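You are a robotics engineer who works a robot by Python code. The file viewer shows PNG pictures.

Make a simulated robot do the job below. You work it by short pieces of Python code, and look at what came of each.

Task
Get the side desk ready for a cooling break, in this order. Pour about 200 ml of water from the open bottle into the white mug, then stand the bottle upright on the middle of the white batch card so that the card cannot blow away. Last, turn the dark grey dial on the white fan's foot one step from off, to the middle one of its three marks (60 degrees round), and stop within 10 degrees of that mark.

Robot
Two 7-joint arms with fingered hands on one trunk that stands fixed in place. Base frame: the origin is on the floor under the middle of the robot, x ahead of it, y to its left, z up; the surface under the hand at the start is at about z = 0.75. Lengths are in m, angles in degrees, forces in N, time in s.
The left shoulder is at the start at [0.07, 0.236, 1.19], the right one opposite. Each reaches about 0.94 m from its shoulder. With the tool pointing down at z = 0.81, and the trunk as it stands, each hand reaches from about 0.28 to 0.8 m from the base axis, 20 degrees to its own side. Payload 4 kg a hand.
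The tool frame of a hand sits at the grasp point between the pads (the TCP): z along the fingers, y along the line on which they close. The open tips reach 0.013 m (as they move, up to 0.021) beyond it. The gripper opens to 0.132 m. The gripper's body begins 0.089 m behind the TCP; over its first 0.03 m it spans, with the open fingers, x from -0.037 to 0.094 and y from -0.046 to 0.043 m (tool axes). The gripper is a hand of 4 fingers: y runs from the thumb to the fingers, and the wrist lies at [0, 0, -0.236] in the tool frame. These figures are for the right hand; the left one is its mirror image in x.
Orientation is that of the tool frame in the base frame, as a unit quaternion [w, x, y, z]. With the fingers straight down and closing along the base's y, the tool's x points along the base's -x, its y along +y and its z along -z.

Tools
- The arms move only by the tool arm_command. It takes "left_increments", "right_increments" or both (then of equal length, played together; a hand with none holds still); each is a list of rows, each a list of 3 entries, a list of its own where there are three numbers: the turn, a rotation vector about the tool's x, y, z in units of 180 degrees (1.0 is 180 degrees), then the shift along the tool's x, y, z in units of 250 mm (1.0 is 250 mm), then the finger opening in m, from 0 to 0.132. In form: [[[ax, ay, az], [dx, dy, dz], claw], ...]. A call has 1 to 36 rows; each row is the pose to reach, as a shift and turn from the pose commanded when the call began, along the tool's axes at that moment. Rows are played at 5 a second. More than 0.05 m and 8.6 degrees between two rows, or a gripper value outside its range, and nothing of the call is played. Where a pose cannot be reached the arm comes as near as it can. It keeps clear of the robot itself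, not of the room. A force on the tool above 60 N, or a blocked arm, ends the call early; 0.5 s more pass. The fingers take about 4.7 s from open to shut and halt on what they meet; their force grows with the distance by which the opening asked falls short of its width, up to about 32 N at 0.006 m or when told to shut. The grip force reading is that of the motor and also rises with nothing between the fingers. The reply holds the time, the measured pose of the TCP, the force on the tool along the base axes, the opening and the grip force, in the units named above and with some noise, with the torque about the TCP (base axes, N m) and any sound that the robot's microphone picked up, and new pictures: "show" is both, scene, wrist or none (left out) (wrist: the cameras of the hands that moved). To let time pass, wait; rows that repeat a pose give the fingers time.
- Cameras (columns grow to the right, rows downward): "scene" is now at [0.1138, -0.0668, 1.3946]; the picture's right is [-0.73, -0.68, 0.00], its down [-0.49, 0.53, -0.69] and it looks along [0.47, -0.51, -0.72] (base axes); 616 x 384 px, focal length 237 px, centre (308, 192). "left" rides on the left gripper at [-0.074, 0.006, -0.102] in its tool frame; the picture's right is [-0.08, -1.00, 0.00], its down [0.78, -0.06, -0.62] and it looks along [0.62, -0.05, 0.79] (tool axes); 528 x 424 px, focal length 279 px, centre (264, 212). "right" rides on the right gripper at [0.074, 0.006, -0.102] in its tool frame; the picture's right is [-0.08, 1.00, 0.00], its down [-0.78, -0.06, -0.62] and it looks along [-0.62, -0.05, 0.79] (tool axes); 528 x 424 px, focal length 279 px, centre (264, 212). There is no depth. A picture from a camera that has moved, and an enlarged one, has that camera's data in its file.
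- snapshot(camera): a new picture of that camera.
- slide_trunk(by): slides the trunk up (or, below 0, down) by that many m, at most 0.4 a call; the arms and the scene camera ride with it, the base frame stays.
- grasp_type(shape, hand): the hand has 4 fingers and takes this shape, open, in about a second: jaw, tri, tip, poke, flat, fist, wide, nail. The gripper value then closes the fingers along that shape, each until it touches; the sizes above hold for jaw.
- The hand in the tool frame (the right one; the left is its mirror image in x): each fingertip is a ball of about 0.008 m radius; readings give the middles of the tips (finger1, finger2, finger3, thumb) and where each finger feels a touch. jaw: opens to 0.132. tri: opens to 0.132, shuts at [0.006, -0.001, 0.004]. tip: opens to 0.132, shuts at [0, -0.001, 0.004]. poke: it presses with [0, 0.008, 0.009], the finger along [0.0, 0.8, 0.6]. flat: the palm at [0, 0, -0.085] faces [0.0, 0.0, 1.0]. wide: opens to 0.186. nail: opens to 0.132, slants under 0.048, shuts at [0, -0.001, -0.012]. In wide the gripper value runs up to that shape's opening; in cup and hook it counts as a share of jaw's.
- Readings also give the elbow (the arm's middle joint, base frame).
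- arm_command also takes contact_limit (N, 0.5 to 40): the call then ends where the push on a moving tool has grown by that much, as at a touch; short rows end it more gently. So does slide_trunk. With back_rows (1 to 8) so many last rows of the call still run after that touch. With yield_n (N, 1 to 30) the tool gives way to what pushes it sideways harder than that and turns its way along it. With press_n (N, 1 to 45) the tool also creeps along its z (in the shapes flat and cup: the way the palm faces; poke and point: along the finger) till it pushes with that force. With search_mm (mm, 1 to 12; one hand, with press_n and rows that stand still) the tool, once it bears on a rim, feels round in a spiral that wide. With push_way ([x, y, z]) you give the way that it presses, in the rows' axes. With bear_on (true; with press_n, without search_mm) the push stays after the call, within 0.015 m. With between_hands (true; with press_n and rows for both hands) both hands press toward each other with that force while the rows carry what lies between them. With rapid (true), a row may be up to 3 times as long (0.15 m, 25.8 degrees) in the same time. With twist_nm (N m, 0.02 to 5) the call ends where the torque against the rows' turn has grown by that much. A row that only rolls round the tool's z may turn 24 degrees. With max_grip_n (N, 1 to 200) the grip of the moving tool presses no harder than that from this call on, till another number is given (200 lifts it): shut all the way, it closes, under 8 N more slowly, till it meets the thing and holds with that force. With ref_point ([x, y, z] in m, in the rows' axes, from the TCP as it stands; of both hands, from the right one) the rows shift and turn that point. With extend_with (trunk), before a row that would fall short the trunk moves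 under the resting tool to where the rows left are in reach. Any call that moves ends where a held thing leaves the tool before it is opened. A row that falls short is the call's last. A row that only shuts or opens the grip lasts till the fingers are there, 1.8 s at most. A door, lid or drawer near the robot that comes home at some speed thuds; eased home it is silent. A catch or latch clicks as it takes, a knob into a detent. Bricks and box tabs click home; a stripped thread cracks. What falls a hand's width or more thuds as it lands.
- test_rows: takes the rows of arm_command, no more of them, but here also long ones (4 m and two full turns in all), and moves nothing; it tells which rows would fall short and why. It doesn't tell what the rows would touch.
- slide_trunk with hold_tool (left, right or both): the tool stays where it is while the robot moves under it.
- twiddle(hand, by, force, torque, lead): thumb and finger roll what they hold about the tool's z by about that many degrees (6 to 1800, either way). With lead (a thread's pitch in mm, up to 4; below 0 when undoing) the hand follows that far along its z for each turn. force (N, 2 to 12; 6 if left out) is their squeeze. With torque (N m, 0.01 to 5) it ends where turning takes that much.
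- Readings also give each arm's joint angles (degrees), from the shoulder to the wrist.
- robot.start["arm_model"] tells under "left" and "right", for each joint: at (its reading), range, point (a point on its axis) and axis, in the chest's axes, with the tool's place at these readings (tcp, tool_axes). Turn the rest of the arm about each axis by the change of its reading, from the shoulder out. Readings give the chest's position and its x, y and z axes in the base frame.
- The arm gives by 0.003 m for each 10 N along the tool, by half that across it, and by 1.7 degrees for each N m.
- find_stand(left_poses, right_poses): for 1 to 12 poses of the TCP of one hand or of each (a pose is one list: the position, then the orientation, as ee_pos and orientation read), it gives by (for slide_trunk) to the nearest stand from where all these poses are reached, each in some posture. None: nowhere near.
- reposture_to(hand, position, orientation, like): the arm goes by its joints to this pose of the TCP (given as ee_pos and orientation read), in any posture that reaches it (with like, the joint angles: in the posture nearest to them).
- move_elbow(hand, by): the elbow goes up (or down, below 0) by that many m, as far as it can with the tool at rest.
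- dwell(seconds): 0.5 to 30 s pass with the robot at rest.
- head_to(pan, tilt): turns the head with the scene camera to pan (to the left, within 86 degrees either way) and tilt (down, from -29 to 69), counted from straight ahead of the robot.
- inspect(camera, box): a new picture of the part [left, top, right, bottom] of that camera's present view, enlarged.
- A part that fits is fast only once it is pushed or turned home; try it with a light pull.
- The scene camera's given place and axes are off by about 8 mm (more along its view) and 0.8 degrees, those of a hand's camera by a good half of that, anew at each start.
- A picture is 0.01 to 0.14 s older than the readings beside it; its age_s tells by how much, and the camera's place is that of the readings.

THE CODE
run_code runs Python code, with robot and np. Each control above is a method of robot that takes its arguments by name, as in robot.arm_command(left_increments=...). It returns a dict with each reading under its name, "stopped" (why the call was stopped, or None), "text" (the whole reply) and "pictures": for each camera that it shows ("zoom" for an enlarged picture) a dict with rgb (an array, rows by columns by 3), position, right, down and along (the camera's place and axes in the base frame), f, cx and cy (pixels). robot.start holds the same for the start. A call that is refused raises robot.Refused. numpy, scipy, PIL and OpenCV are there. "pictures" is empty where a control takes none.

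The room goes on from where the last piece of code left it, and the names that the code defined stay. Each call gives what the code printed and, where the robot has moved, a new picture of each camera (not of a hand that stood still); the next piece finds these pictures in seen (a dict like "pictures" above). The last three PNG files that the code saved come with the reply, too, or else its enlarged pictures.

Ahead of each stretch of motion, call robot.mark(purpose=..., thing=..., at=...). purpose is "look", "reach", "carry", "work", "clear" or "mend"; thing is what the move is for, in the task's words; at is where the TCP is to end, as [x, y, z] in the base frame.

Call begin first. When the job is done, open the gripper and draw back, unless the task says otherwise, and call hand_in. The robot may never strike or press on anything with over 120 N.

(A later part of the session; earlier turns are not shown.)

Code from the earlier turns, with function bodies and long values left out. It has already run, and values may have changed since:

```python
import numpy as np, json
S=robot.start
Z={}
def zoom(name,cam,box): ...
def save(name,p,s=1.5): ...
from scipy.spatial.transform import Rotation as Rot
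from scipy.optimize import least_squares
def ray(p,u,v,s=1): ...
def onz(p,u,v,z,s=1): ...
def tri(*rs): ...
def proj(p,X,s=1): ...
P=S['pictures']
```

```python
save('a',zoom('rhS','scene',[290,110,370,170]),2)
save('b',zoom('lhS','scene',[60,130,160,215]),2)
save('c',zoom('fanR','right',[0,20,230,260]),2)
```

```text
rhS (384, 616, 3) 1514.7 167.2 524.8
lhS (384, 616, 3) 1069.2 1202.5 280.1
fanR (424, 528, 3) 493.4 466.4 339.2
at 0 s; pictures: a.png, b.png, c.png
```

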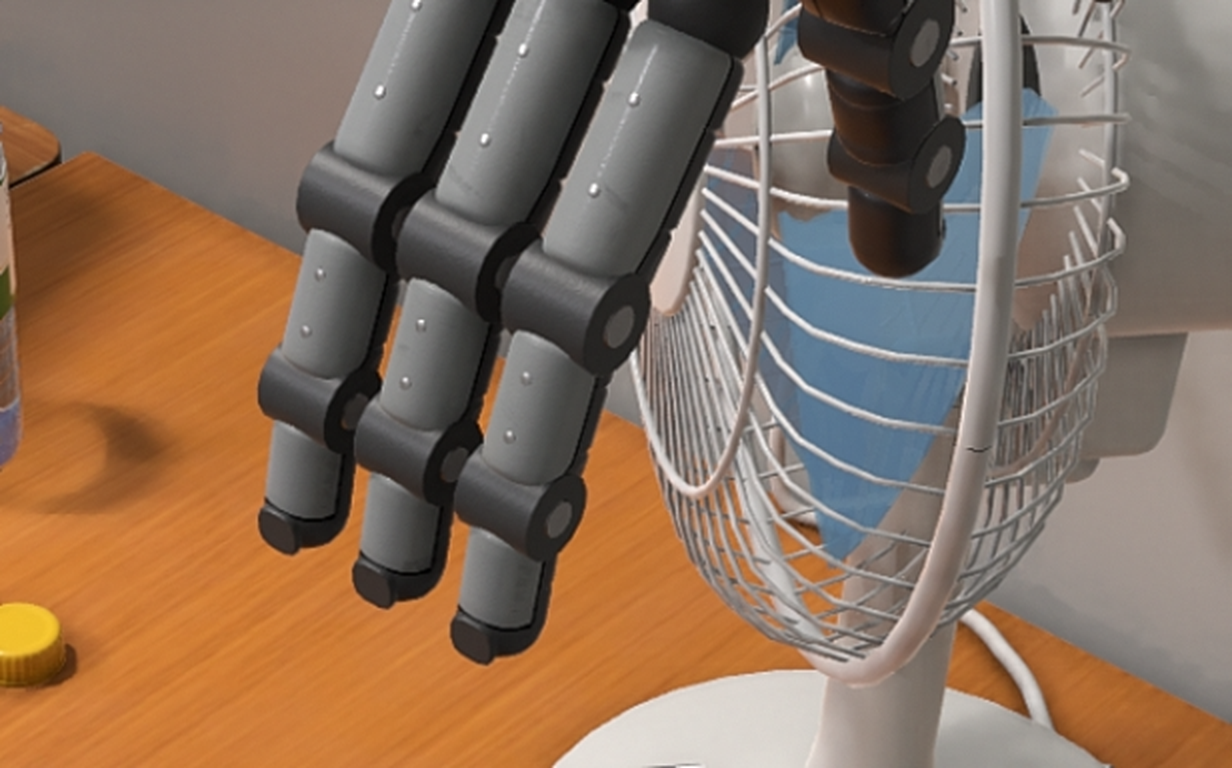

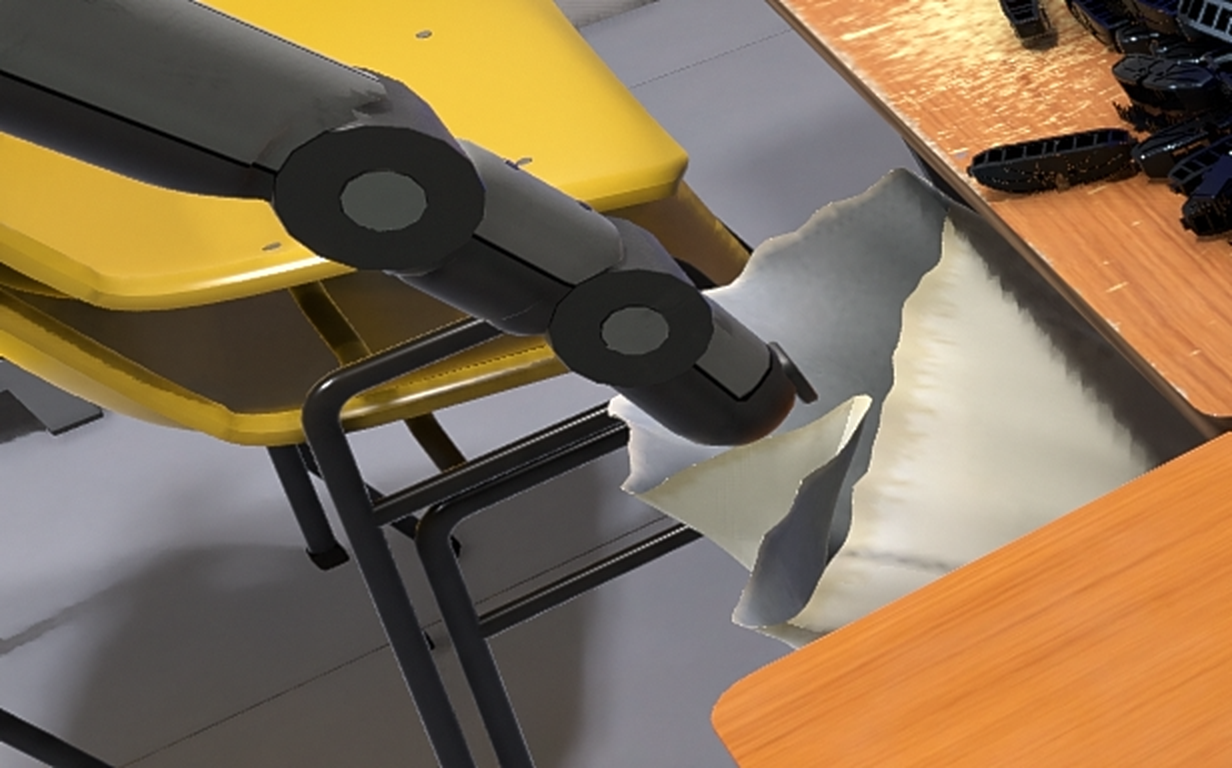

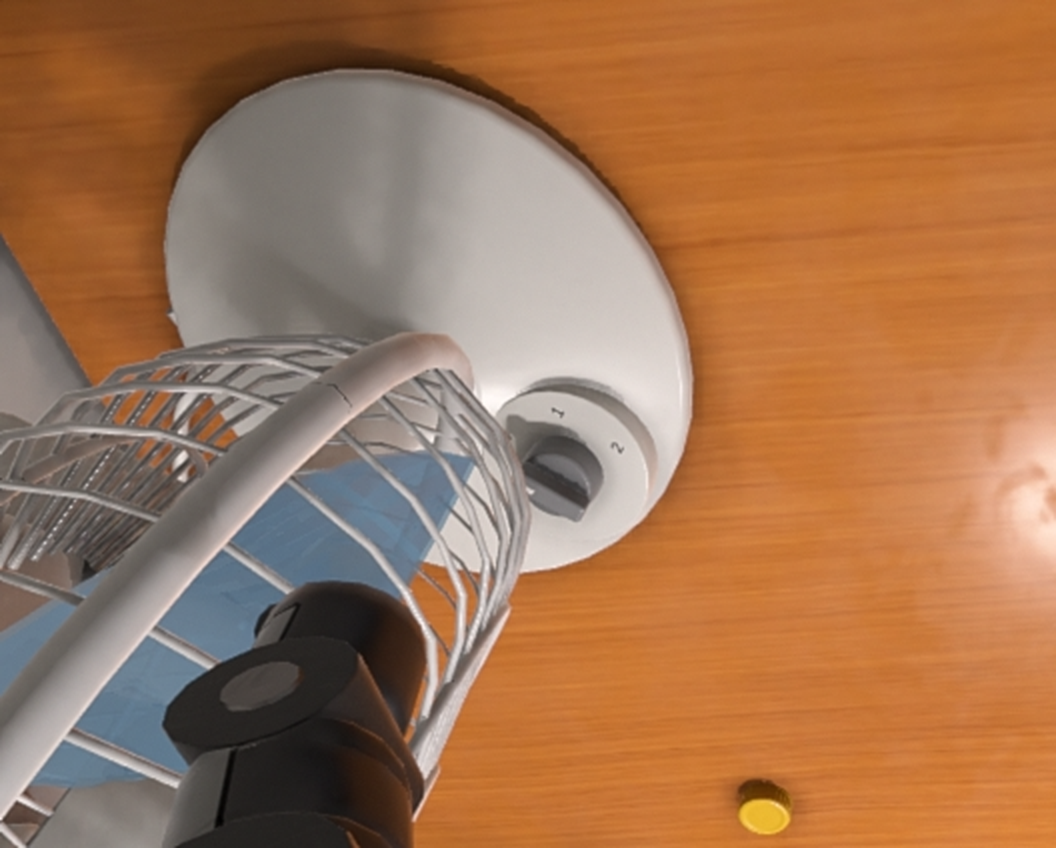

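```python
def qR(q): return Rot.from_quat([q[1],q[2],q[3],q[0]]).as_matrix()
def Rq(R):
    q=Rot.from_matrix(R).as_quat(); return [float(q[3]),float(q[0]),float(q[1]),float(q[2])]
def tipsW(r,h): return np.array(r[h+'_ee_pos'])+np.array(r[h+'_fingertips'])@qR(r[h+'_orientation']).T
CAM={n:{'S':'scene','L':'left','R':'right'}[n[-1]] for n in Z}
for c in P: Z[c]=P[c];CAM[c]=c
def corr(p,e):
    B=np.stack([p['right'],p['down'],p['along']],1)
    U,_,Vt=np.linalg.svd(B);B=U@Vt
    B2=B@Rot.from_rotvec(e[3:6]).as_matrix()
    q=dict(p);q['position']=np.array(p['position'])+B@e[:3];q['right'],q['down'],q['along']=B2.T
    return q
obs={ # name: list of (pic,u,v,scale), zflag
'cA':([('cardS',583,690),('cardL',148,522),('cardR',912,198)],0),
'cB':([('cardS',903,477),('cardL',630,635)],0),
'l1':([('cardS',623,625),('cardL',255,484),('cardR',796,246)],0),
'l5':([('cardS',766,531),('cardL',470,535)],0),
'Atop':([('cardS',690,276),('cardR',268,645)],0),
'corner':([('botS',770,358),('botR',174,325)],0),
'cap':([('capS',1093,377),('capR',139,245)],None),
'm1':([('dialS',743,464),('dialR',503,245)],None),
'm2':([('dialS',576,477),('dialR',694,357)],None),
'mouth':([('botS',575,106),('botR',428,771)],None),
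'water':([('botS',602,357),('botR',507,435)],None),
'seam':([('rhS',978,450),('fanR',338,388)],None),
'scr1':([('capS',198,458),('capR',910,597)],None),
'scr2':([('capS',126,399),('capR',897,673)],None),
'mug':([('mugS',583,340),('mugL',537,580)],None),
}
tr=tipsW(S,'right');tl=tipsW(S,'left')
print(proj(Z['rhS'],tr,2),proj(Z['lhS'],tl,2))
known=[('rhS',tr[0],500,615),('rhS',tr[1],400,560),('rhS',tr[2],306,507),('rhS',tr[3],895,235),('lhS',tl[3],733,388)]
cams=['scene','left','right']
def BA(obs,known,zprior=(0.75,0.01),verbose=True):
    names=list(obs)
    X0=[tri(*[ray(Z[n],u,v,2) for n,u,v in obs[k][0]])[0] for k in names]
    def res(x,ret=False):
        E={c:x[6*i:6*i+6] for i,c in enumerate(cams)};zt=x[18];X=x[19:].reshape(-1,3)
        C={}
        def g(n):
            if n not in C: C[n]=corr(Z[n],E[CAM[n]])
            return C[n]
        r=[];info={}
        for k,Xk in zip(names,X):
            sg=0.006 if k in('mug','seam') else 0.0012
            rr=[]
            for n,u,v in obs[k][0]:
                rr+=list((proj(g(n),Xk,2)-[u,v])/(2*Z[n]['f'])/sg)
            if obs[k][1] is not None: rr.append((Xk[2]-zt-obs[k][1])/0.001)
            r+=rr;info[k]=(Xk,np.round(rr,1))
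        for i,(n,Xk,u,v) in enumerate(known):
            rr=list((proj(g(n),Xk,2)-[u,v])/(2*Z[n]['f'])/0.003);r+=rr;info['k%d'%i]=(Xk,np.round(rr,1))
        for c in cams:
            s=1 if c=='scene' else 0.55
            r+=list(E[c][:3]/(s*np.array([.005,.005,.009])))+list(E[c][3:]/(s*np.radians(0.55)))
        r.append((zt-zprior[0])/zprior[1])
        return (E,zt,info) if ret else np.array(r)
    x0=np.r_[np.zeros(18),0.75,np.ravel(X0)]
    s=least_squares(res,x0,x_scale=0.01)
    E,zt,info=res(s.x,True)
    if verbose:
        print('cost',s.cost,'zt',zt)
        for c in cams: print(c,E[c][:3]*1000,np.degrees(E[c][3:]))
        for k in info: print(k,*info[k])
    return E,zt,info
E,zt,info=BA(obs,known)
```

```text
[[515.3476 564.2303]
 [421.5824 509.7446]
 [323.2084 461.1105]
 [907.3573 187.4096]] [[-501.1017  817.2281]
 [-477.5751  916.5647]
 [-459.3007 1024.5274]
 [ 787.7105  344.9008]]
cost 5.552949532109871 zt 0.7545341990241388
scene [ 0.1431 -3.2502  6.9515] [0.6735 0.355  0.0966]
left [ 0.2801 -1.2482 -3.9812] [0.1911 0.0691 0.0201]
right [1.9556 1.5209 1.1928] [ 0.1498  0.2649 -0.1959]
cA [ 0.5068 -0.1417  0.7544] [-0.2 -0.3  0.1  0.   0.  -0.2 -0.2]
cB [ 0.4979 -0.2168  0.7544] [-0.2 -0.   0.1  0.1 -0.1]
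l1 [ 0.5128 -0.1557  0.7545] [ 0.1 -0.2 -0.  -0.2  0.1 -0.2  0. ]
l5 [ 0.5088 -0.1889  0.7545] [-0.  0.  0.  0. -0.]
Atop [ 0.5734 -0.2147  0.7549] [ 0.6  1.1 -0.1  0.7  0.3]
corner [ 0.9748 -0.8524  0.7545] [ 0.2 -0.1  0.1  0.  -0. ]
cap [ 0.7478 -0.5993  0.7663] [0.1 0.1 0.  0.1]
m1 [ 0.4847 -0.6351  0.789 ] [-0.1 -0.  -0.  -0. ]
m2 [ 0.5017 -0.6146  0.7892] [0.1 0.  0.  0. ]
mouth [ 0.8623 -0.6672  0.9652] [ 0.  -0.1  0.  -0. ]
water [ 0.8605 -0.666   0.8727] [ 0.   0.2 -0.   0.1]
seam [ 0.3896 -0.5736  1.0168] [0.1 0.  0.  0. ]
scr1 [ 1.0417 -0.2538  0.7554] [-0.1 -0.2  0.  -0.2]
scr2 [ 1.1155 -0.2505  0.7557] [-0.1 -0.4  0.  -0.3]
mug [ 0.404  -0.0748  0.8434] [ 0.3 -0.3 -0.4  0. ]
k0 [ 0.3837 -0.4026  1.071 ] [-0.3 -0.2]
k1 [ 0.4058 -0.4026  1.0717] [ 0.2 -0.2]
k2 [ 0.43   -0.4027  1.0705] [-0.4  0.2]
k3 [ 0.4066 -0.5515  1.0722] [-0.5 -0.3]
k4 [ 0.4857 -0.082   1.1694] [0.1 0. ]
at 0 s; pictures: none, as the robot has not moved
```

```python
def C(n): return corr(Z[n],E[CAM[n]])
def rad_h(p,u,v,axis,s=2):
    o,d=ray(p,u,v,s); t=((np.array(axis)-o[:2])@d[:2])/(d[:2]@d[:2]); X=o+t*d
    n=np.array([-d[1],d[0]])/np.linalg.norm(d[:2])
    return round(float((X[:2]-axis)@n),4),round(float(X[2]-zt),4)
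ax=np.array([0.861,-0.6665])
print('S L',[rad_h(C('botS'),u,v,ax) for u,v in [(548,630),(540,570),(529,500),(516,390),(510,325),(520,270),(544,178),(532,145),(539,106)]])
print('S R',[rad_h(C('botS'),u,v,ax) for u,v in [(707,620),(705,560),(701,490),(694,380),(684,310),(665,255),(620,172),(627,140),(612,103)]])
print('R L',[rad_h(C('botR'),u,v,ax) for u,v in [(490,115),(470,190),(450,245),(408,385),(386,480),(390,560),(402,670),(381,715),(382,765)]])
print('R R',[rad_h(C('botR'),u,v,ax) for u,v in [(668,140),(655,215),(644,275),(622,420),(603,505),(565,580),(502,685),(505,725),(478,778)]])
card=np.array([onz(C('cardS'),u,v,zt,2) for u,v in [(583,690),(903,477),(630,113),(326,290)]])
print(card,card.mean(0),np.linalg.norm(card-np.roll(card,1,0),axis=1))
def fitcirc(sets,x0,fixz=None):
    def res(x):
        z=x[2] if fixz is None else fixz
        return [np.linalg.norm(onz(p,u,v,z,s)[:2]-x[:2])-x[3] for p,pts,s in sets for u,v in pts]
    s=least_squares(res,x0);return s.x,np.abs(s.fun).max()
print('rim out',fitcirc([(C('mugS'),[(352,400),(380,290),(470,178),(640,108),(760,152),(815,270),(780,410),(680,515),(530,572),(410,535)],2),(C('mugL'),[(307,590),(350,462),(450,378),(550,357),(680,400),(766,560),(720,700),(620,782),(520,802),(380,750)],2)],[.4,-.07,.84,.04]))
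print('rim in',fitcirc([(C('mugS'),[(375,400),(640,128),(791,270),(530,546)],2),(C('mugL'),[(328,590),(550,383),(744,560),(520,783)],2)],[.4,-.07,.84,.04]))
print('floor',fitcirc([(C('mugS'),[(531,530),(555,440),(620,365),(700,322),(780,318)],2),(C('mugL'),[(355,538),(410,577),(475,592),(560,570),(630,505),(655,430)],2)],[.4,-.07,.76,.04]))
print('bot base',fitcirc([(C('botS'),[(553,642),(580,663),(625,672),(675,662),(702,640)],2),(C('botR'),[(505,90),(535,73),(575,68),(620,78),(655,102)],2)],[.86,-.66,.76,.03],fixz=zt+.002))
print('plate',fitcirc([(C('dialS'),[(417,370),(440,440),(520,503),(640,527),(760,505),(838,425),(820,320),(470,280)],2),(C('dialR'),[(310,255),(380,195),(470,176),(600,207),(720,305),(788,450),(760,590),(600,655)],2)],[.51,-.64,.79,.03]))
print('knob base',fitcirc([(C('dialS'),[(535,380),(570,422),(640,440),(700,425),(732,385)],2),(C('dialR'),[(440,340),(510,320),(590,350),(640,410),(650,460)],2)],[.51,-.64,.79,.015]))
print('knob top',fitcirc([(C('dialS'),[(555,340),(590,365),(640,373),(690,362),(725,335)],2),(C('dialR'),[(420,392),(480,374),(550,400),(595,460),(605,505)],2)],[.51,-.64,.8,.015]))
print('bar tail top',tri(ray(C('dialS'),556,250,2),ray(C('dialR'),570,580,2)))
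print('white in',tri(ray(C('dialS'),680,241,2),ray(C('dialR'),423,503,2)))
print('marks',[onz(C('dialS'),u,v,0.789,2) for u,v in [(795,361),(743,464),(576,477)]])
print('foot',fitcirc([(C('fanS'),[(447,620),(480,675),(540,708),(610,719),(680,698),(720,645)],2),(C('fanR'),[(200,140),(280,82),(370,68),(480,98),(600,180),(675,300)],2)],[.48,-.68,.76,.1],fixz=zt+.003))
```

```text
S L [(0.0319, 0.0047), (0.032, 0.0319), (0.0327, 0.0625), (0.0323, 0.108), (0.0314, 0.1336), (0.0255, 0.154), (0.0135, 0.1868), (0.0162, 0.1987), (0.0124, 0.2121)]
S R [(-0.0299, 0.0033), (-0.0311, 0.0305), (-0.0317, 0.0611), (-0.0324, 0.1069), (-0.0308, 0.1347), (-0.0257, 0.1559), (-0.0127, 0.1871), (-0.0161, 0.1984), (-0.0122, 0.2116)]
R L [(-0.0297, 0.0062), (-0.0295, 0.0369), (-0.0309, 0.0585), (-0.0318, 0.1077), (-0.0306, 0.1373), (-0.0236, 0.1593), (-0.013, 0.1875), (-0.0155, 0.1994), (-0.0121, 0.2112)]
R R [(0.0319, 0.0038), (0.0321, 0.0348), (0.0321, 0.0579), (0.0334, 0.1087), (0.0323, 0.1357), (0.0255, 0.1584), (0.0141, 0.1882), (0.017, 0.1982), (0.0129, 0.2117)]
[[ 0.5064 -0.1416  0.7545]
 [ 0.4977 -0.2169  0.7545]
 [ 0.6241 -0.2318  0.7545]
 [ 0.6327 -0.1564  0.7545]] [ 0.5652 -0.1867  0.7545] [0.1272 0.0757 0.1273 0.0759]
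rim out (array([ 0.4033, -0.0753,  0.8468,  0.0398]), np.float64(0.0007900001474788129))
rim in (array([ 0.4033, -0.0752,  0.8473,  0.0359]), np.float64(0.0002564087680471325))
floor (array([ 0.4036, -0.0754,  0.7596,  0.034 ]), np.float64(0.0004979753960250716))
bot base (array([ 0.8612, -0.6658,  0.7496,  0.0297]), np.float64(0.0008373241109241245))
plate (array([ 0.5109, -0.6397,  0.7878,  0.0345]), np.float64(0.001137920352406785))
knob base (array([ 0.5101, -0.6391,  0.79  ,  0.0158]), np.float64(0.00014580863542804426))
knob top (array([ 0.5118, -0.6411,  0.8002,  0.0144]), np.float64(0.0006327994460159775))
bar tail top (array([ 0.5189, -0.6282,  0.8172]), [0.0004, 0.0004])
white in (array([ 0.5068, -0.6438,  0.8165]), [0.0001, 0.0001])
marks [array([ 0.4935, -0.6602,  0.789 ]), array([ 0.4846, -0.6351,  0.789 ]), array([ 0.5019, -0.6148,  0.789 ])]
foot (array([ 0.4669, -0.6887,  1.8892,  0.1047]), np.float64(0.0019859155650892024))
at 0 s; pictures: none, as the robot has not moved
```

```python
def nvec(az,el): 
    a,e=np.radians([az,el]);return np.array([np.cos(a)*np.cos(e),np.sin(a)*np.cos(e),np.sin(e)])
def ringpts(c,n,r,N=1440):
    u=np.cross([0,0,1.],n);u/=np.linalg.norm(u);v=np.cross(n,u);t=np.linspace(0,2*np.pi,N)
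    return c+r*(np.outer(np.cos(t),u)+np.outer(np.sin(t),v))
big=[('rhS',[(1000,20),(1000,200),(990,350),(978,450),(950,560),(910,640),(860,675)]),('fanS',[(641,200),(630,135)]),('fanR',[(0,760),(100,630),(200,517),(338,390),(400,355),(440,350)])]
small=[('rhS',[(763,50),(765,200),(757,350),(735,450),(695,494),(660,450),(637,370)]),('fanR',[(503,612),(470,680),(428,765)])]
def rr(x):
    n=nvec(x[3],x[4]);r=[]
    for sets,c,rad in((big,x[:3],x[5]),(small,x[:3]+n*x[6],x[7])):
        Pn=ringpts(c,n,rad,6000)
        for k,pts in sets:
            p=C(k)
            for u,v in pts:
                o,d=ray(p,u,v,2); r.append(np.linalg.norm(np.cross(Pn-o,d),axis=1).min())
    return r
s=least_squares(rr,[.49,-.66,1.01,50,0,.13,.05,.08],x_scale=[.01]*3+[3,3,.01,.01,.01],diff_step=1e-4)
print(s.x,np.round(s.fun,4));fan=s.x
im=Z['fanS']['rgb'].copy()
import cv2
im=cv2.resize(im,None,fx=2,fy=2)
n=nvec(fan[3],fan[4])
for c,rad in((fan[:3],fan[5]),(fan[:3]+n*fan[6],fan[7])):
    for u,v in proj(C('fanS'),ringpts(c,n,rad,150),2): cv2.circle(im,(int(u),int(v)),1,(255,0,0),-1)
save('a',im,1)
AM=S['arm_model']
def FK(h,q,chest=None,CA=None):
    m=AM[h];R=np.eye(3);t=np.zeros(3);pts=[]
    for i in range(7):
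        p=np.array(m['point'][i]);a=np.array(m['axis'][i]);a=a/np.linalg.norm(a)
        pts.append(R@p+t)
        th=np.radians(q[i]-m['at'][i]);K=np.array([[0,-a[2],a[1]],[a[2],0,-a[0]],[-a[1],a[0],0]])
        Ri=np.eye(3)+np.sin(th)*K+(1-np.cos(th))*K@K
        t=R@(p-Ri@p)+t;R=R@Ri
    tcp=R@np.array(m['tcp'])+t;Rt=R@np.array(m['tool_axes']).T
    ch=np.array(S['chest position']) if chest is None else np.array(chest)
    A=np.array(S['chest axes']).T if CA is None else CA
    return ch+A@tcp,A@Rt,ch+np.array(pts)@A.T
print(FK('right',S['right_joint angles']))
print(FK('right',S['right_joint angles'],CA=np.array(S['chest axes'])))
# blue bin lower edge
print([onz(C('capS'),u,v,zt+.005,2) for u,v in [(690,305),(800,205),(915,110)]],[onz(C('capR'),u,v,zt+.005,2) for u,v in [(450,535),(100,620)]])
print('chips',[onz(C('capS'),u,v,zt,2) for u,v in [(815,385),(740,415),(645,430),(495,470)]])
print('desk',[onz(C('scene'),u,v,zt) for u,v in [(223,358),(401,178),(121,209)]])
```

```text
[ 0.4961 -0.6632  1.0253 49.49   -0.9226  0.14    0.0386  0.0932] [0.001  0.0008 0.0004 0.0002 0.0002 0.0002 0.0011 0.0007 0.0001 0.0002 0.0007 0.0008 0.0004 0.0004 0.0011 0.0001 0.0001 0.0007 0.0006 0.0003 0.0002 0.0003
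 0.0004 0.0006 0.0016]
(array([ 0.4029, -0.4753,  1.079 ]), array([[-1.    ,  0.0016,  0.0013],
       [ 0.0016,  1.    , -0.0015],
       [-0.0013, -0.0015, -1.    ]]), array([[ 0.0691, -0.1628,  1.1911],
       [ 0.0691, -0.2361,  1.1912],
       [ 0.0732, -0.3222,  1.2498],
       [ 0.114 , -0.5195,  1.3895],
       [ 0.3829, -0.4355,  1.3803],
       [ 0.4026, -0.4749,  1.3154],
       [ 0.4027, -0.475 ,  1.2604]]))
(array([ 0.4039, -0.4754,  1.0828]), array([[-1.    ,  0.0008,  0.0067],
       [ 0.0008,  1.    , -0.0051],
       [-0.0067, -0.0051, -1.    ]]), array([[ 0.0693, -0.1628,  1.1921],
       [ 0.0693, -0.2361,  1.1924],
       [ 0.0732, -0.3219,  1.2513],
       [ 0.1133, -0.5187,  1.392 ],
       [ 0.3822, -0.4345,  1.3839],
       [ 0.4023, -0.4741,  1.3192],
       [ 0.4027, -0.4745,  1.2642]]))
[array([ 0.9644, -0.4977,  0.7595]), array([ 1.0009, -0.6001,  0.7595]), array([ 1.0356, -0.7152,  0.7595])] [array([ 0.9635, -0.4864,  0.7595]), array([ 1.0248, -0.6702,  0.7595])]
chips [array([ 0.8624, -0.5041,  0.7545]), array([ 0.8705, -0.4619,  0.7545]), array([ 0.8961, -0.4212,  0.7545]), array([ 0.9243, -0.3514,  0.7545])]
desk [array([ 0.3287, -0.0237,  0.7545]), array([ 0.3227, -0.8485,  0.7545]), array([ 0.9672, -0.0257,  0.7545])]
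at 0 s; pictures: a.png
```

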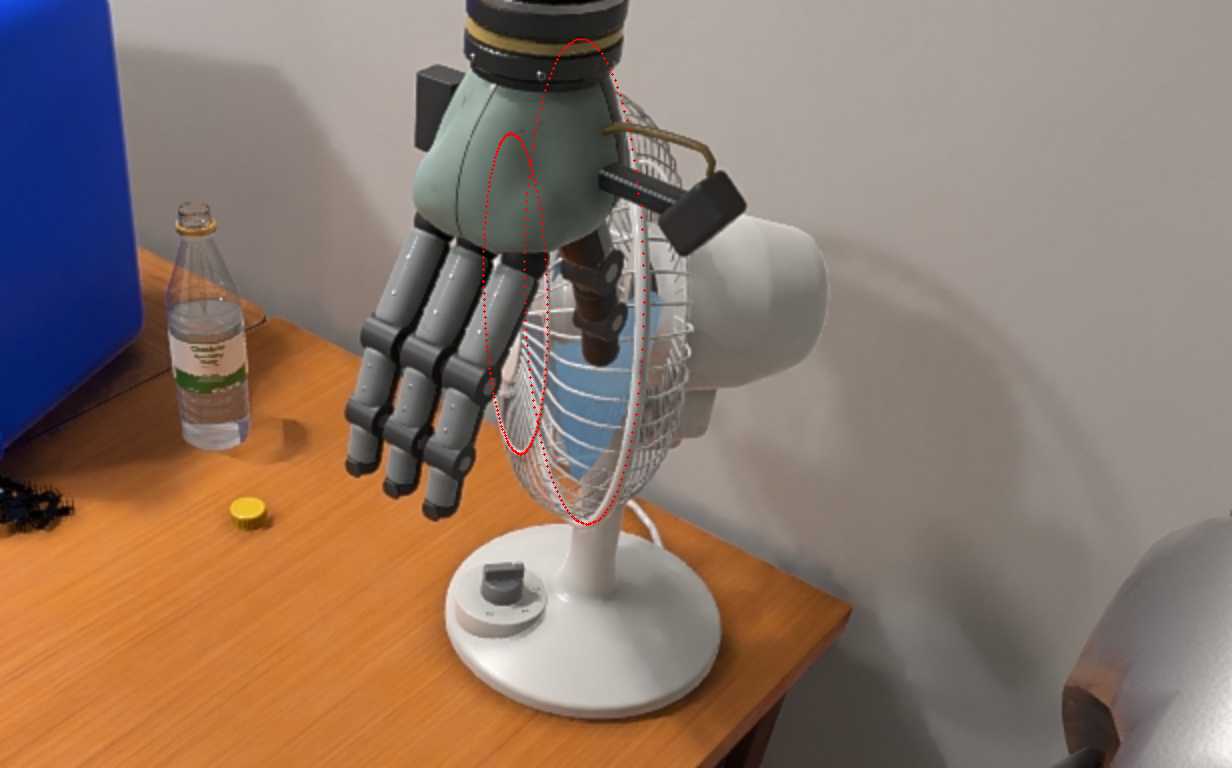

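```python
def Rside(az,pitch=0,roll=0):
    z=nvec(az,-pitch); y=np.array([np.sin(np.radians(az)),-np.cos(np.radians(az)),0]); x=np.cross(y,z)
    return np.stack([x,y,z],1)@Rot.from_euler('z',roll,degrees=True).as_matrix()
RG={h:np.array(AM[h]['range']) for h in AM}
ch0=np.array(S['chest position'])
def IK(h,p,R,q0,dz=0,w=0.0003):
    q0=np.clip(np.array(q0,float),RG[h][:,0]+1.01,RG[h][:,1]-1.01)
    def res(q):
        t,Rt,_=FK(h,q,ch0+[0,0,dz])
        return np.r_[(t-p)*10,Rot.from_matrix(Rt@R.T).as_rotvec()*2,(q-q0)*w]
    s=least_squares(res,q0,bounds=(RG[h][:,0]+1,RG[h][:,1]-1),x_scale=30)
    return s.x,np.linalg.norm(s.fun[:3])/10,np.degrees(np.linalg.norm(s.fun[3:6])/2)
rng=np.random.default_rng(0)
def sols(h,p,R,dz,n=14):
    out=[]
    for i in range(n):
        q,e,er=IK(h,np.array(p),R,rng.uniform(RG[h][:,0],RG[h][:,1]),dz,1e-5)
        if e<.002 and er<1: out.append(q)
    out.sort(key=lambda q:q[2])
    for q in out: print('  ',np.round(q),'elbow',FK(h,q,ch0+[0,0,dz])[2][3])
    return out
bot=np.array([0.8612,-0.6659])
for az in(-20,-28,-36):
    R=Rside(az);p=np.r_[bot,0.84]+R[:,2]*0.005
    r=robot.find_stand(right_poses=[list(p)+Rq(R)]);print(az,r['text'])
R=Rside(-30);p=np.r_[bot,0.84]+R[:,2]*0.005
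sols('right',p,R,-0.22)
def rows_from(p0,R0,poses):
    return [[(Rot.from_matrix(R0.T@R).as_rotvec()/np.pi).tolist(),(R0.T@(np.array(p)-p0)/0.25).tolist(),float(w)] for p,R,w in poses]
p0=np.array(S['right_ee_pos']);R0=qR(S['right_orientation'])
r=robot.test_rows(right_increments=rows_from(p0,R0,[([.55,-.35,1.05],R0,.132),([.7,-.4,1.05],Rside(-10),.132)]))
print(r)
```

```text
-20 by: None
-28 by: -0.3
-36 by: None
   [  89.   46. -123.   41.   11.  -27. -152.] elbow [ 0.3287 -0.4678  0.9484]
   [  79.   48.  -99.   40.   13.  -24. -171.] elbow [ 0.32   -0.4727  0.9195]
   [  79.   48.  -99.   40.   13.  -24. -171.] elbow [ 0.32   -0.4727  0.9195]
   [  79.   48.  -99.   40.   13.  -24. -171.] elbow [ 0.32   -0.4727  0.9195]
   [ 56.  37. -26.  41.  11. -13. 130.] elbow [ 0.3206 -0.4358  0.8352]
   [ 54.  31.  -7.  41.   7. -11. 112.] elbow [ 0.3292 -0.4128  0.8203]
   [ 54.  27.   6.  41.   5. -10. 100.] elbow [ 0.3373 -0.3948  0.8146]
   [ 54.  27.   6.  41.   5. -10.  99.] elbow [ 0.3375 -0.3944  0.8146]
   [ 70.   8.  73.  41. -11. -13.  28.] elbow [ 0.3907 -0.3148  0.8617]
   [ 96.  16. 146.  41. -10. -28. -53.] elbow [ 0.3995 -0.3474  0.9796]
   [ 96.  16. 146.  41. -10. -28. -53.] elbow [ 0.3995 -0.3474  0.9796]
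{'stopped': None, 'text': 'right hand would fall short: row 2 (row 2: joint 2, 5 at its end (1 is at the shoulder); short by 0.142 m and 154.0 degrees; another posture of the arm reaches the last pose; with extend_with the robot looks for a place from which the rows are in reach)\nright fingertips at the last pose, as now bent (base frame): [[0.691, -0.472, 1.074], [0.691, -0.472, 1.051], [0.691, -0.472, 1.028], [0.716, -0.325, 1.051]]', 'right hand would fall short': 'row 2 (row 2: joint 2, 5 at its end (1 is at the shoulder); short by 0.142 m and 154.0 degrees; another posture of the arm reaches the last pose; with extend_with the robot looks for a place from which the rows are in reach)', 'right fingertips at the last pose, as now bent (base frame)': [[0.691, -0.472, 1.074], [0.691, -0.472, 1.051], [0.691, -0.472, 1.028], [0.716, -0.325, 1.051]], 'pictures': {}}
at 0 s; pictures: scene
```

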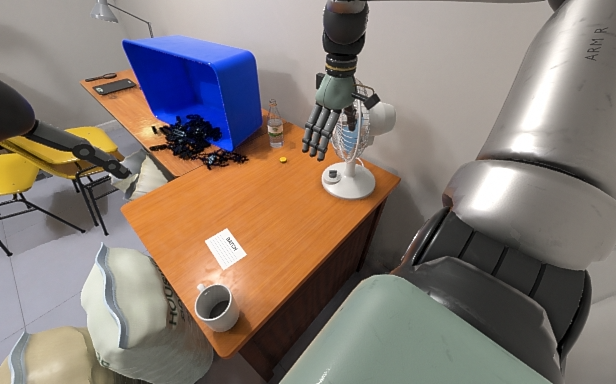

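```python
for q4 in (2,10,20,30,40,50):
    def f(x):
        t,_,pts=FK('right',[60,30,0,q4,x[0],x[1],0]);return 2-np.linalg.norm(t-pts[1])
    s=least_squares(f,[0,0]);print(q4,2-s.fun,s.x)
for az in(-24,-28,-32):
  for pitch in (0,8,15):
    for h in(0.84,0.855):
        o=[]
        for roll in(0,180):
            R=Rside(az,pitch,roll);p=np.r_[bot,h]+R[:,2]*0.003
            o.append(robot.find_stand(right_poses=[list(p)+Rq(R)])['text'])
        print(az,pitch,h,o)
```

```text
2 [0.9434] [-0.0133 -0.9838]
10 [0.9452] [-0.0131 -4.914 ]
20 [0.9425] [-0.0129 -9.8437]
30 [0.9346] [ -0.0123 -14.7578]
40 [0.9213] [ -0.0126 -19.6797]
50 [0.9028] [ -0.0132 -24.5937]
-24 0 0.84 ['by: -0.3', 'by: -0.3']
-24 0 0.855 ['by: -0.3', 'by: -0.3']
-24 8 0.84 ['by: -0.3', 'by: -0.3']
-24 8 0.855 ['by: -0.3', 'by: -0.3']
-24 15 0.84 ['by: None', 'by: None']
-24 15 0.855 ['by: None', 'by: None']
-28 0 0.84 ['by: -0.3', 'by: -0.3']
-28 0 0.855 ['by: -0.3', 'by: -0.3']
-28 8 0.84 ['by: -0.3', 'by: -0.3']
-28 8 0.855 ['by: -0.3', 'by: -0.3']
-28 15 0.84 ['by: None', 'by: None']
-28 15 0.855 ['by: None', 'by: None']
-32 0 0.84 ['by: -0.3', 'by: -0.3']
-32 0 0.855 ['by: -0.3', 'by: -0.3']
-32 8 0.84 ['by: -0.3', 'by: -0.3']
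-32 8 0.855 ['by: -0.3', 'by: -0.3']
-32 15 0.84 ['by: None', 'by: None']
-32 15 0.855 ['by: None', 'by: None']
at 0 s; pictures: scene
```

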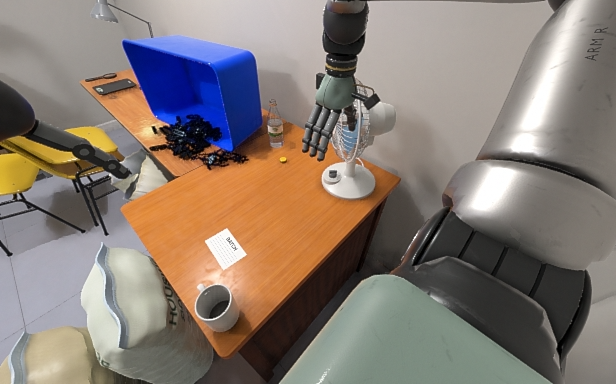

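```python
sh=np.array([0.0691,-0.2361,1.1912])
for d in(0.89,0.9,0.91,0.92,0.93,0.94):
    R=Rside(-28);print(d,robot.find_stand(right_poses=[list(sh+R[:,2]*d)+Rq(R)])['text'])
for dz in(0.1,0.14,0.17,0.2,0.23,0.26,0.3):
    o=[]
    for pitch in(0,8):
        R=Rside(-28,pitch);p=np.r_[bot,0.845+dz]+R[:,2]*0.005
        o.append(robot.find_stand(right_poses=[list(p)+Rq(R)])['text'])
    print(dz,o)
    R=Rside(-28,0,180)
    print('   ',robot.test_rows(right_increments=rows_from(p0,R0,[([.6,-.4,1.05],Rside(-10,40,180),.132),(p,R,.132)]))['text'][:260])
```

```text
0.89 by: 0.0
0.9 by: 0.0
0.91 by: 0.0
0.92 by: None
0.93 by: None
0.94 by: None
0.1 ['by: -0.2', 'by: -0.2']
    right hand would fall short: row 2 (row 2: joint 1 at its end (1 is at the shoulder); short by 0.103 m and 12.0 degrees; the last pose is in reach with the trunk moved by -0.05 m; with extend_with the robot looks for a place from which the rows are in reach)
r
0.14 ['by: -0.2', 'by: -0.2']
    right hand would fall short: row 2 (row 2: joint 1, 2 at its end (1 is at the shoulder); short by 0.079 m and 9.0 degrees; another posture of the arm reaches the last pose; with extend_with the robot looks for a place from which the rows are in reach)
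right fi
0.17 ['by: -0.2', 'by: -0.1']
    right hand would fall short: row 2 (row 2: joint 1 at its end (1 is at the shoulder); short by 0.064 m and 7.0 degrees; another posture of the arm reaches the last pose; with extend_with the robot looks for a place from which the rows are in reach)
right finge
0.2 ['by: -0.1', 'by: -0.1']
    right hand would fall short: row 2 (row 2: joint 1, 2 at its end (1 is at the shoulder); short by 0.045 m and 5.0 degrees; another posture of the arm reaches the last pose; with extend_with the robot looks for a place from which the rows are in reach)
right fi
0.23 ['by: -0.1', 'by: -0.1']
    right hand would fall short: row 2 (row 2: joint 1, 2 at its end (1 is at the shoulder); short by 0.029 m and 3.0 degrees; another posture of the arm reaches the last pose; with extend_with the robot looks for a place from which the rows are in reach)
right fi
0.26 ['by: -0.1', 'by: -0.1']
    right hand would fall short: row 2 (row 2: joint 1 at its end (1 is at the shoulder); short by 0.016 m and 2.0 degrees; another posture of the arm reaches the last pose; with extend_with the robot looks for a place from which the rows are in reach)
right finge
0.3 ['by: 0.0', 'by: 0.0']
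    every row is in reach
right fingertips at the last pose, as now bent (base frame): [[0.904, -0.604, 1.123], [0.904, -0.604, 1.146], [0.904, -0.604, 1.169], [0.833, -0.735, 1.146]]
at 0 s; pictures: scene
```

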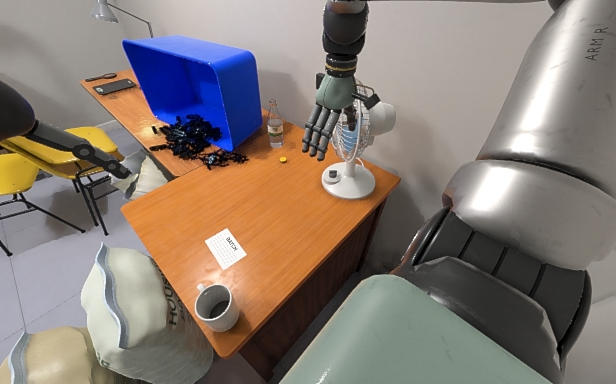

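```python
mug=np.array([0.4034,-0.0753]);rimz=0.8475;cardc=card.mean(0)[:2];dial=np.array([0.5105,-0.6395])
fc=fan[:3];fn=nvec(49.5,0);foot=np.array([0.4669,-0.6887])
def cyl(Pt,c,r,z0,z1):
    a=np.linalg.norm(Pt[:,:2]-c,axis=1)-r;b=np.maximum(z0-Pt[:,2],Pt[:,2]-z1)
    return np.minimum(np.maximum(a,b),0)+np.hypot(np.maximum(a,0),np.maximum(b,0))
from matplotlib.path import Path as _P
```

```text
Traceback (most recent call last):
  File "code13", line 7, in <module>
    from matplotlib.path import Path as _P
ModuleNotFoundError: No module named 'matplotlib'
at 0 s; pictures: none, as the robot has not moved
```

```python
prof=np.array([(0.052,0),(0.050,0.04),(0.041,0.095),(0.027,0.124),(0.006,0.146),(-0.006,0.146),(-0.035,0.13),(-0.055,0.09),(-0.17,0.06),(-0.17,0)])
def cage(Pt):
    d=Pt-fc;f=d@fn;r=np.linalg.norm(d-np.outer(f,fn),axis=1);Q=np.stack([f,r],1)
    best=np.full(len(Q),9.)
    for a,b in zip(prof[:-1],prof[1:]):
        t=np.clip((Q-a)@(b-a)/((b-a)@(b-a)),0,1);best=np.minimum(best,np.linalg.norm(Q-a-np.outer(t,b-a),axis=1))
    ins=(f<prof[0,0])&(f>prof[-1,0])&(r<np.interp(f,prof[:-1,0][::-1],prof[:-1,1][::-1]))
    return np.where(ins,-best,best)
def seg(a,b,r,n=6): return [np.r_[np.array(a)+(np.array(b)-np.array(a))*t,r] for t in np.linspace(0,1,n)]
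def handS(w,left=False):
    s=[];y=w/2+0.008
    for x in(-.023,0,.023):
        s+=seg([x,y,.005],[x,y*.6+.025,-.04],.011,4)+seg([x,y*.6+.025,-.04],[x,.03,-.09],.013,4)
    s+=seg([0,-y,.005],[0,-y*.6-.025,-.04],.011,4)+seg([0,-y*.6-.025,-.04],[0,-.03,-.09],.013,4)
    for x in(-.018,.018):
        for yy in(-.024,.024): s+=seg([x,yy,-.105],[x,yy*.8,-.13],.024,2)
    s+=seg([0,0,-.14],[0,0,-.2],.04,3)+seg([.04,0,-.11],[.078,.006,-.107],.022,3)+[np.array([-.04,0,-.14,.02])]
    s=np.array(s)
    if left: s[:,0]*=-1
    return s
def body(h,q,dz,w=.132):
    t,R,pts=FK(h,q,ch0+[0,0,dz]);H=handS(w,h=='left');H=np.c_[t+H[:,:3]@R.T,H[:,3]]
    A=np.array(seg(pts[2],pts[3],.065,7)+seg(pts[3],pts[4],.055,8)+seg(pts[4],pts[5],.05,3))
    return H,A,t,R,pts
qL=S['left_joint angles']
def clear(q,dz,w=.132,botpos=None,held=None):
    H,A,t,R,pts=body('right',q,dz,w);B=np.r_[H,A]
    if held is not None: B=np.r_[B,np.c_[t+held[:,:3]@R.T,held[:,3]]]
    Pt,r=B[:,:3],B[:,3];o={}
    o['fan']=(cage(Pt)-r).min()
    o['foot']=(cyl(Pt,foot,.1,.7,.79)-r).min()
    d=np.stack([np.maximum(.325-Pt[:,0],Pt[:,0]-.97),np.maximum(-.85-Pt[:,1],Pt[:,1]+.02),Pt[:,2]-zt],1)
    o['desk']=(np.linalg.norm(np.maximum(d,0),axis=1)+np.minimum(d.max(1),0)-r).min()
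    o['mug']=(np.minimum(cyl(Pt,mug,.04,.7,rimz),cyl(Pt,mug+[.06,0],.015,.7,rimz-.008))-r).min()
    if botpos is not None:o['bot']=(cyl(Pt,botpos,.032,.7,.966)-r).min()
    HL,AL,*_=body('left',qL,dz);L=np.r_[HL,AL]
    o['left']=(np.linalg.norm(Pt[:,None]-L[None,:,:3],axis=2)-r[:,None]-L[None,:,3]).min()
    return {k:round(float(v),3) for k,v in o.items()}
# bottle inner profile
hp=np.array([0.001,0.006,0.03,0.11,0.13,0.14,0.157,0.1875,0.2115]);rp=np.array([0.027,0.0303,0.0307,0.0315,0.0312,0.030,0.0248,0.0125,0.0108])
g=np.mgrid[-.032:.032:.001,-.032:.032:.001,.001:.2115:.001].reshape(3,-1).T+0.0005
vox=g[np.hypot(g[:,0],g[:,1])<np.interp(g[:,2],hp,rp)]
print('total',len(vox)/1000,'now',(vox[:,2]<.118).sum()/1000)
def keep(th,head=0):
    a=np.radians(th);hz=vox[:,2]*np.cos(a)-vox[:,0]*np.sin(a);return (hz<.2115*np.cos(a)-.0108*np.sin(a)+head).sum()/1000
for th in range(66,100,2):print(th,keep(th),keep(th,.003))
for dz in(-.16,-.18,-.2):
    R=Rside(-32);p=np.r_[bot,0.84]+R[:,2]*0.006
    for q3 in(0,-30,-60):
        q,e,er=IK('right',p,R,[55,35,q3,35,10,-15,105-q3],dz);print(dz,np.round(q),round(e,4),FK('right',q,ch0+[0,0,dz])[2][3],clear(q,dz))
```

```text
total 502.46 now 350.884
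66 477.408 486.428
68 470.298 480.786
70 461.156 473.506
72 449.676 464.052
74 434.956 451.906
76 415.594 435.566
78 389.966 413.996
80 354.99 383.924
82 313.624 344.888
84 269.186 301.74
86 223.634 256.326
88 177.868 210.29
90 131.99 162.994
92 92.85 121.962
94 56.834 82.632
96 29.662 49.57
98 14.656 28.008
-0.16 [ 56.  26.  -2.  29.  10.  -0. 106.] 0.0 [ 0.3442 -0.3898  0.8818] {'fan': 0.104, 'foot': 0.081, 'desk': 0.025, 'mug': 0.209, 'left': 0.28}
-0.16 [ 58.  33. -31.  27.  17.  -5. 134.] 0.0 [ 0.3392 -0.4092  0.8944] {'fan': 0.093, 'foot': 0.073, 'desk': 0.025, 'mug': 0.227, 'left': 0.292}
-0.16 [ 63.  37. -62.  26.  19. -13. 161.] 0.0 [ 0.3379 -0.4238  0.9123] {'fan': 0.078, 'foot': 0.064, 'desk': 0.025, 'mug': 0.243, 'left': 0.299}
-0.18 [ 55.  27.  -2.  34.  10.  -4. 106.] 0.0 [ 0.3402 -0.3936  0.8585] {'fan': 0.107, 'foot': 0.076, 'desk': 0.025, 'mug': 0.208, 'left': 0.285}
-0.18 [ 57.  34. -31.  32.  16.  -9. 134.] 0.0 [ 0.3321 -0.4196  0.8741] {'fan': 0.092, 'foot': 0.067, 'desk': 0.021, 'mug': 0.232, 'left': 0.302}
-0.18 [ 63.  40. -61.  32.  18. -16. 160.] 0.0 [ 0.3296 -0.4384  0.898 ] {'fan': 0.074, 'foot': 0.057, 'desk': 0.023, 'mug': 0.248, 'left': 0.31}
-0.2 [ 55.  28.  -2.  37.  10.  -8. 106.] 0.0 [ 0.3381 -0.3969  0.8382] {'fan': 0.109, 'foot': 0.072, 'desk': 0.019, 'mug': 0.208, 'left': 0.288}
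-0.2 [ 57.  36. -31.  36.  14. -12. 133.] 0.0 [ 0.3276 -0.4275  0.8564] {'fan': 0.093, 'foot': 0.061, 'desk': 0.018, 'mug': 0.233, 'left': 0.308}
-0.2 [ 64.  42. -61.  36.  16. -18. 159.] 0.0 [ 0.324  -0.4489  0.8846] {'fan': 0.072, 'foot': 0.052, 'desk': 0.022, 'mug': 0.251, 'left': 0.317}
at 0 s; pictures: none, as the robot has not moved
```

```python
from scipy.spatial.transform import Slerp
def jac(h,q,dz):
    t,R,_=FK(h,q,ch0+[0,0,dz]);J=np.zeros((6,7))
    for i in range(7):
        d=np.array(q,float);d[i]+=.01;t2,R2,_=FK(h,d,ch0+[0,0,dz]);M=R2@R.T
        J[:3,i]=(t2-t)/.01;J[3:,i]=np.array([M[2,1]-M[1,2],M[0,2]-M[2,0],M[1,0]-M[0,1]])/2/.01*.3
    return t,R,J
def follow(q,poses,dz,h='right'):
    q=np.array(q,float);out=[]
    for p,R,*_ in poses:
        for it in range(8):
            t,Rt,J=jac(h,q,dz);e=np.r_[p-t,Rot.from_matrix(R@Rt.T).as_rotvec()*.3]
            if np.linalg.norm(e)<3e-4:break
            for k in range(3):
                dq=J.T@np.linalg.solve(J@J.T+1e-8*np.eye(6),e)
                bad=((q<=RG[h][:,0]+1.01)&(dq<0))|((q>=RG[h][:,1]-1.01)&(dq>0))
                if not bad.any():break
                J[:,bad]=0
            q=np.clip(q+dq*min(1,8/np.abs(dq).max()),RG[h][:,0]+1,RG[h][:,1]-1)
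        out.append((q.copy(),np.linalg.norm(e)))
    return out
GH=0.088;DEEP=0.006
held=np.array(seg([-GH+.03,0,-DEEP],[.135-GH,0,-DEEP],.032,6)+seg([.16-GH,0,-DEEP],[.2-GH,0,-DEEP],.016,3))
lipT=np.array([0.2115-GH,-0.011,-DEEP])
def pourpose(az,th,up=0.022,back=0.012):
    R=Rside(az,0,-th);d=nvec(az+90,0)
    lip=np.r_[mug,rimz+up]-d*back
    return lip-R@lipT,R
def mins(qs,dz,**k):
    cs=[clear(q,dz,**k) for q in qs];return {n:min(c[n] for c in cs) for n in cs[0]}
Rg=Rside(-32);pg=np.r_[bot,zt+GH]+Rg[:,2]*DEEP
qg,_,_=IK('right',pg,Rg,[57,32,-20,33,14,-8,125],-.18)
for dz in(-.18,-.1,0):
  for az in(15,30,45,60):
    pa=pg+[0,0,dz+.18];pp,_=pourpose(az,80);pu=pp+[0.02,-0.03,0.01]
    poses=[(pa+(pu-pa)*s+[0,0,.03*np.sin(np.pi*s)],Rside(-32+(az+32)*s)) for s in np.linspace(0,1,16)]+[(pu+(pp-pu)*s,Rside(az,0,-80*s)) for s in np.linspace(0,1,9)]+[pourpose(az,91)]
    o=follow(qg,poses,dz)
    print(dz,az,'err',round(max(e for q,e in o),4),np.round(o[15][0]),np.round(o[-1][0]),FK('right',o[-1][0],ch0+[0,0,dz])[2][3],mins([q for q,e in o[3:]],dz,w=.064,held=held))
```

```text
-0.18 15 err 0.0686 [  83.   78. -146.  143.   71.  -15.  129.] [  77.   68. -146.  143.   83.  -14.   31.] [ 0.2063 -0.5514  0.9528] {'fan': 0.086, 'foot': 0.06, 'desk': -0.003, 'mug': -0.008, 'left': 0.089}
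-0.18 30 err 0.0235 [-34.  55.  15. 143.  -5.  -9. 144.] [  0.  -7.  43. 143. -83. -13.  46.] [ 0.0939 -0.2146  0.664 ] {'fan': 0.073, 'foot': 0.053, 'desk': 0.012, 'mug': 0.007, 'left': 0.061}
-0.18 45 err 0.0 [-19.  62.   7. 132. -12.   6. 151.] [-20.  69.   2. 138.  -3.   0.  62.] [ 0.057  -0.5611  0.8851] {'fan': 0.057, 'foot': 0.047, 'desk': 0.016, 'mug': 0.012, 'left': 0.047}
-0.18 60 err 0.0003 [  4.  61.  -8. 120. -24.  22. 151.] [  8.  68. -18. 126. -13.  16.  65.] [ 0.1168 -0.5552  0.8788] {'fan': 0.043, 'foot': 0.043, 'desk': 0.019, 'mug': 0.011, 'left': 0.035}
-0.1 15 err 0.018 [-40.  49.  -9. 143.  24. -10. 117.] [  49.   67. -126.  143.   83.  -12.   22.] [ 0.1772 -0.5461  0.9735] {'fan': 0.055, 'foot': 0.1, 'desk': 0.024, 'mug': 0.005, 'left': 0.123}
-0.1 30 err 0.0001 [-34.  56.  -1. 135.   8.  -1. 133.] [-33.  61.  -9. 140.  16.  -6.  39.] [ 0.0003 -0.5364  0.9276] {'fan': 0.045, 'foot': 0.096, 'desk': 0.024, 'mug': 0.012, 'left': 0.113}
-0.1 45 err 0.0003 [-18.  60.  -6. 124.  -5.  12. 141.] [-16.  67. -15. 131.   5.   7.  51.] [ 0.0586 -0.5535  0.947 ] {'fan': 0.035, 'foot': 0.094, 'desk': 0.024, 'mug': 0.012, 'left': 0.104}
-0.1 60 err 0.0002 [  2.  59. -16. 113. -20.  26. 142.] [  7.  66. -29. 120.  -7.  21.  55.] [ 0.1147 -0.5465  0.9387] {'fan': 0.023, 'foot': 0.092, 'desk': 0.024, 'mug': 0.011, 'left': 0.095}
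0 15 err 0.0003 [-34.  47. -22. 127.  30.   3. 115.] [-31.  50. -33. 132.  39.   0.  19.] [-0.0317 -0.4898  0.9742] {'fan': 0.034, 'foot': 0.169, 'desk': 0.024, 'mug': 0.012, 'left': 0.205}
0 30 err 0.0002 [-27.  53. -17. 120.  14.  10. 126.] [-23.  58. -29. 126.  25.   5.  34.] [ 0.017  -0.5239  1.0011] {'fan': 0.025, 'foot': 0.167, 'desk': 0.024, 'mug': 0.012, 'left': 0.198}
0 45 err 0.0002 [-13.  55. -20. 111.  -2.  21. 132.] [ -9.  62. -34. 117.  11.  16.  43.] [ 0.0682 -0.5348  1.0112] {'fan': 0.016, 'foot': 0.165, 'desk': 0.024, 'mug': 0.012, 'left': 0.191}
0 60 err 0.0001 [  4.  54. -28. 100. -17.  33. 131.] [ 10.  61. -44. 107.  -1.  28.  47.] [ 0.1253 -0.5291  1.0104] {'fan': 0.007, 'foot': 0.158, 'desk': 0.024, 'mug': 0.011, 'left': 0.185}
at 0 s; pictures: none, as the robot has not moved
```

```python
qs=np.array(S['right_joint angles'])
DZ=-.17
for back in(.10,.16,.24):
  for q3 in(10,-20,-50):
    ppre=pg-Rg[:,2]*back+[0,0,-DZ+.03]
    qp,e,_=IK('right',ppre,Rg,[45,35,q3,70,14,-8,105-q3],0)
    cs=[clear(qs+(qp-qs)*s,0) for s in np.linspace(0,1,21)]
    print(back,np.round(qp),[c['fan'] for c in cs],min(c['left'] for c in cs))
print(np.array([FK('right',qs+(qp-qs)*s)[0] for s in np.linspace(0,1,11)]))
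```

```text
0.1 [ 31.  23.  10.  77.  12. -25.  99.] [0.008, 0.01, 0.02, 0.028, 0.04, 0.054, 0.063, 0.055, 0.039, 0.022, 0.006, -0.008, -0.025, -0.039, -0.056, -0.053, -0.039, -0.018, 0.009, 0.04, 0.074] 0.306
0.1 [ 31.  41. -13.  76.  19. -30. 124.] [0.008, 0.003, 0.007, 0.011, 0.018, 0.027, 0.038, 0.035, 0.023, 0.007, -0.007, -0.017, -0.032, -0.042, -0.054, -0.053, -0.043, -0.029, -0.007, 0.015, 0.041] 0.312
0.1 [ 41.  56. -43.  76.  23. -36. 148.] [0.008, -0.005, -0.01, -0.011, -0.012, -0.008, -0.003, -0.001, -0.006, -0.011, -0.027, -0.036, -0.044, -0.05, -0.06, -0.059, -0.05, -0.04, -0.024, -0.008, 0.009] 0.312
0.16 [ 21.  22.  11.  92.  15. -31.  98.] [0.008, 0.011, 0.024, 0.034, 0.05, 0.067, 0.069, 0.055, 0.043, 0.032, 0.021, 0.007, -0.006, -0.019, -0.022, -0.017, -0.007, 0.011, 0.033, 0.059, 0.083] 0.295
0.16 [ 20.  42. -10.  92.  24. -36. 121.] [0.008, 0.005, 0.012, 0.019, 0.03, 0.044, 0.057, 0.048, 0.036, 0.026, 0.018, 0.005, -0.005, -0.018, -0.022, -0.019, -0.011, 0.001, 0.017, 0.037, 0.059] 0.312
0.16 [ 34.  63. -44.  91.  31. -44. 147.] [0.008, -0.004, -0.007, -0.005, -0.004, 0.003, 0.012, 0.018, 0.015, 0.008, -0.0, -0.006, -0.014, -0.019, -0.029, -0.028, -0.022, -0.015, -0.003, 0.008, 0.022] 0.312
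0.24 [ 10.  19.  11. 109.  20. -36.  95.] [0.008, 0.014, 0.029, 0.043, 0.063, 0.083, 0.072, 0.064, 0.058, 0.049, 0.039, 0.028, 0.021, 0.019, 0.022, 0.031, 0.044, 0.06, 0.078, 0.064, 0.062] 0.269
0.24 [  7.  41.  -5. 109.  33. -41. 113.] [0.008, 0.009, 0.021, 0.032, 0.049, 0.068, 0.071, 0.062, 0.056, 0.05, 0.041, 0.03, 0.022, 0.019, 0.021, 0.027, 0.038, 0.05, 0.065, 0.068, 0.062] 0.287
0.24 [ 27.  70. -48. 107.  47. -52. 140.] [0.008, -0.002, -0.001, 0.003, 0.01, 0.021, 0.034, 0.043, 0.04, 0.033, 0.03, 0.024, 0.02, 0.013, 0.01, 0.012, 0.018, 0.028, 0.037, 0.048, 0.06] 0.301
[[ 0.4029 -0.4753  1.079 ]
 [ 0.4578 -0.4874  1.0522]
 [ 0.5135 -0.4923  1.0367]
 [ 0.5661 -0.4938  1.0333]
 [ 0.6117 -0.4952  1.0401]
 [ 0.6471 -0.4994  1.0532]
 [ 0.6707 -0.5073  1.0677]
 [ 0.6824 -0.5185  1.0777]
 [ 0.6833 -0.5305  1.0787]
 [ 0.6759 -0.5397  1.0673]
 [ 0.6628 -0.5419  1.0425]]
at 0 s; pictures: none, as the robot has not moved
```

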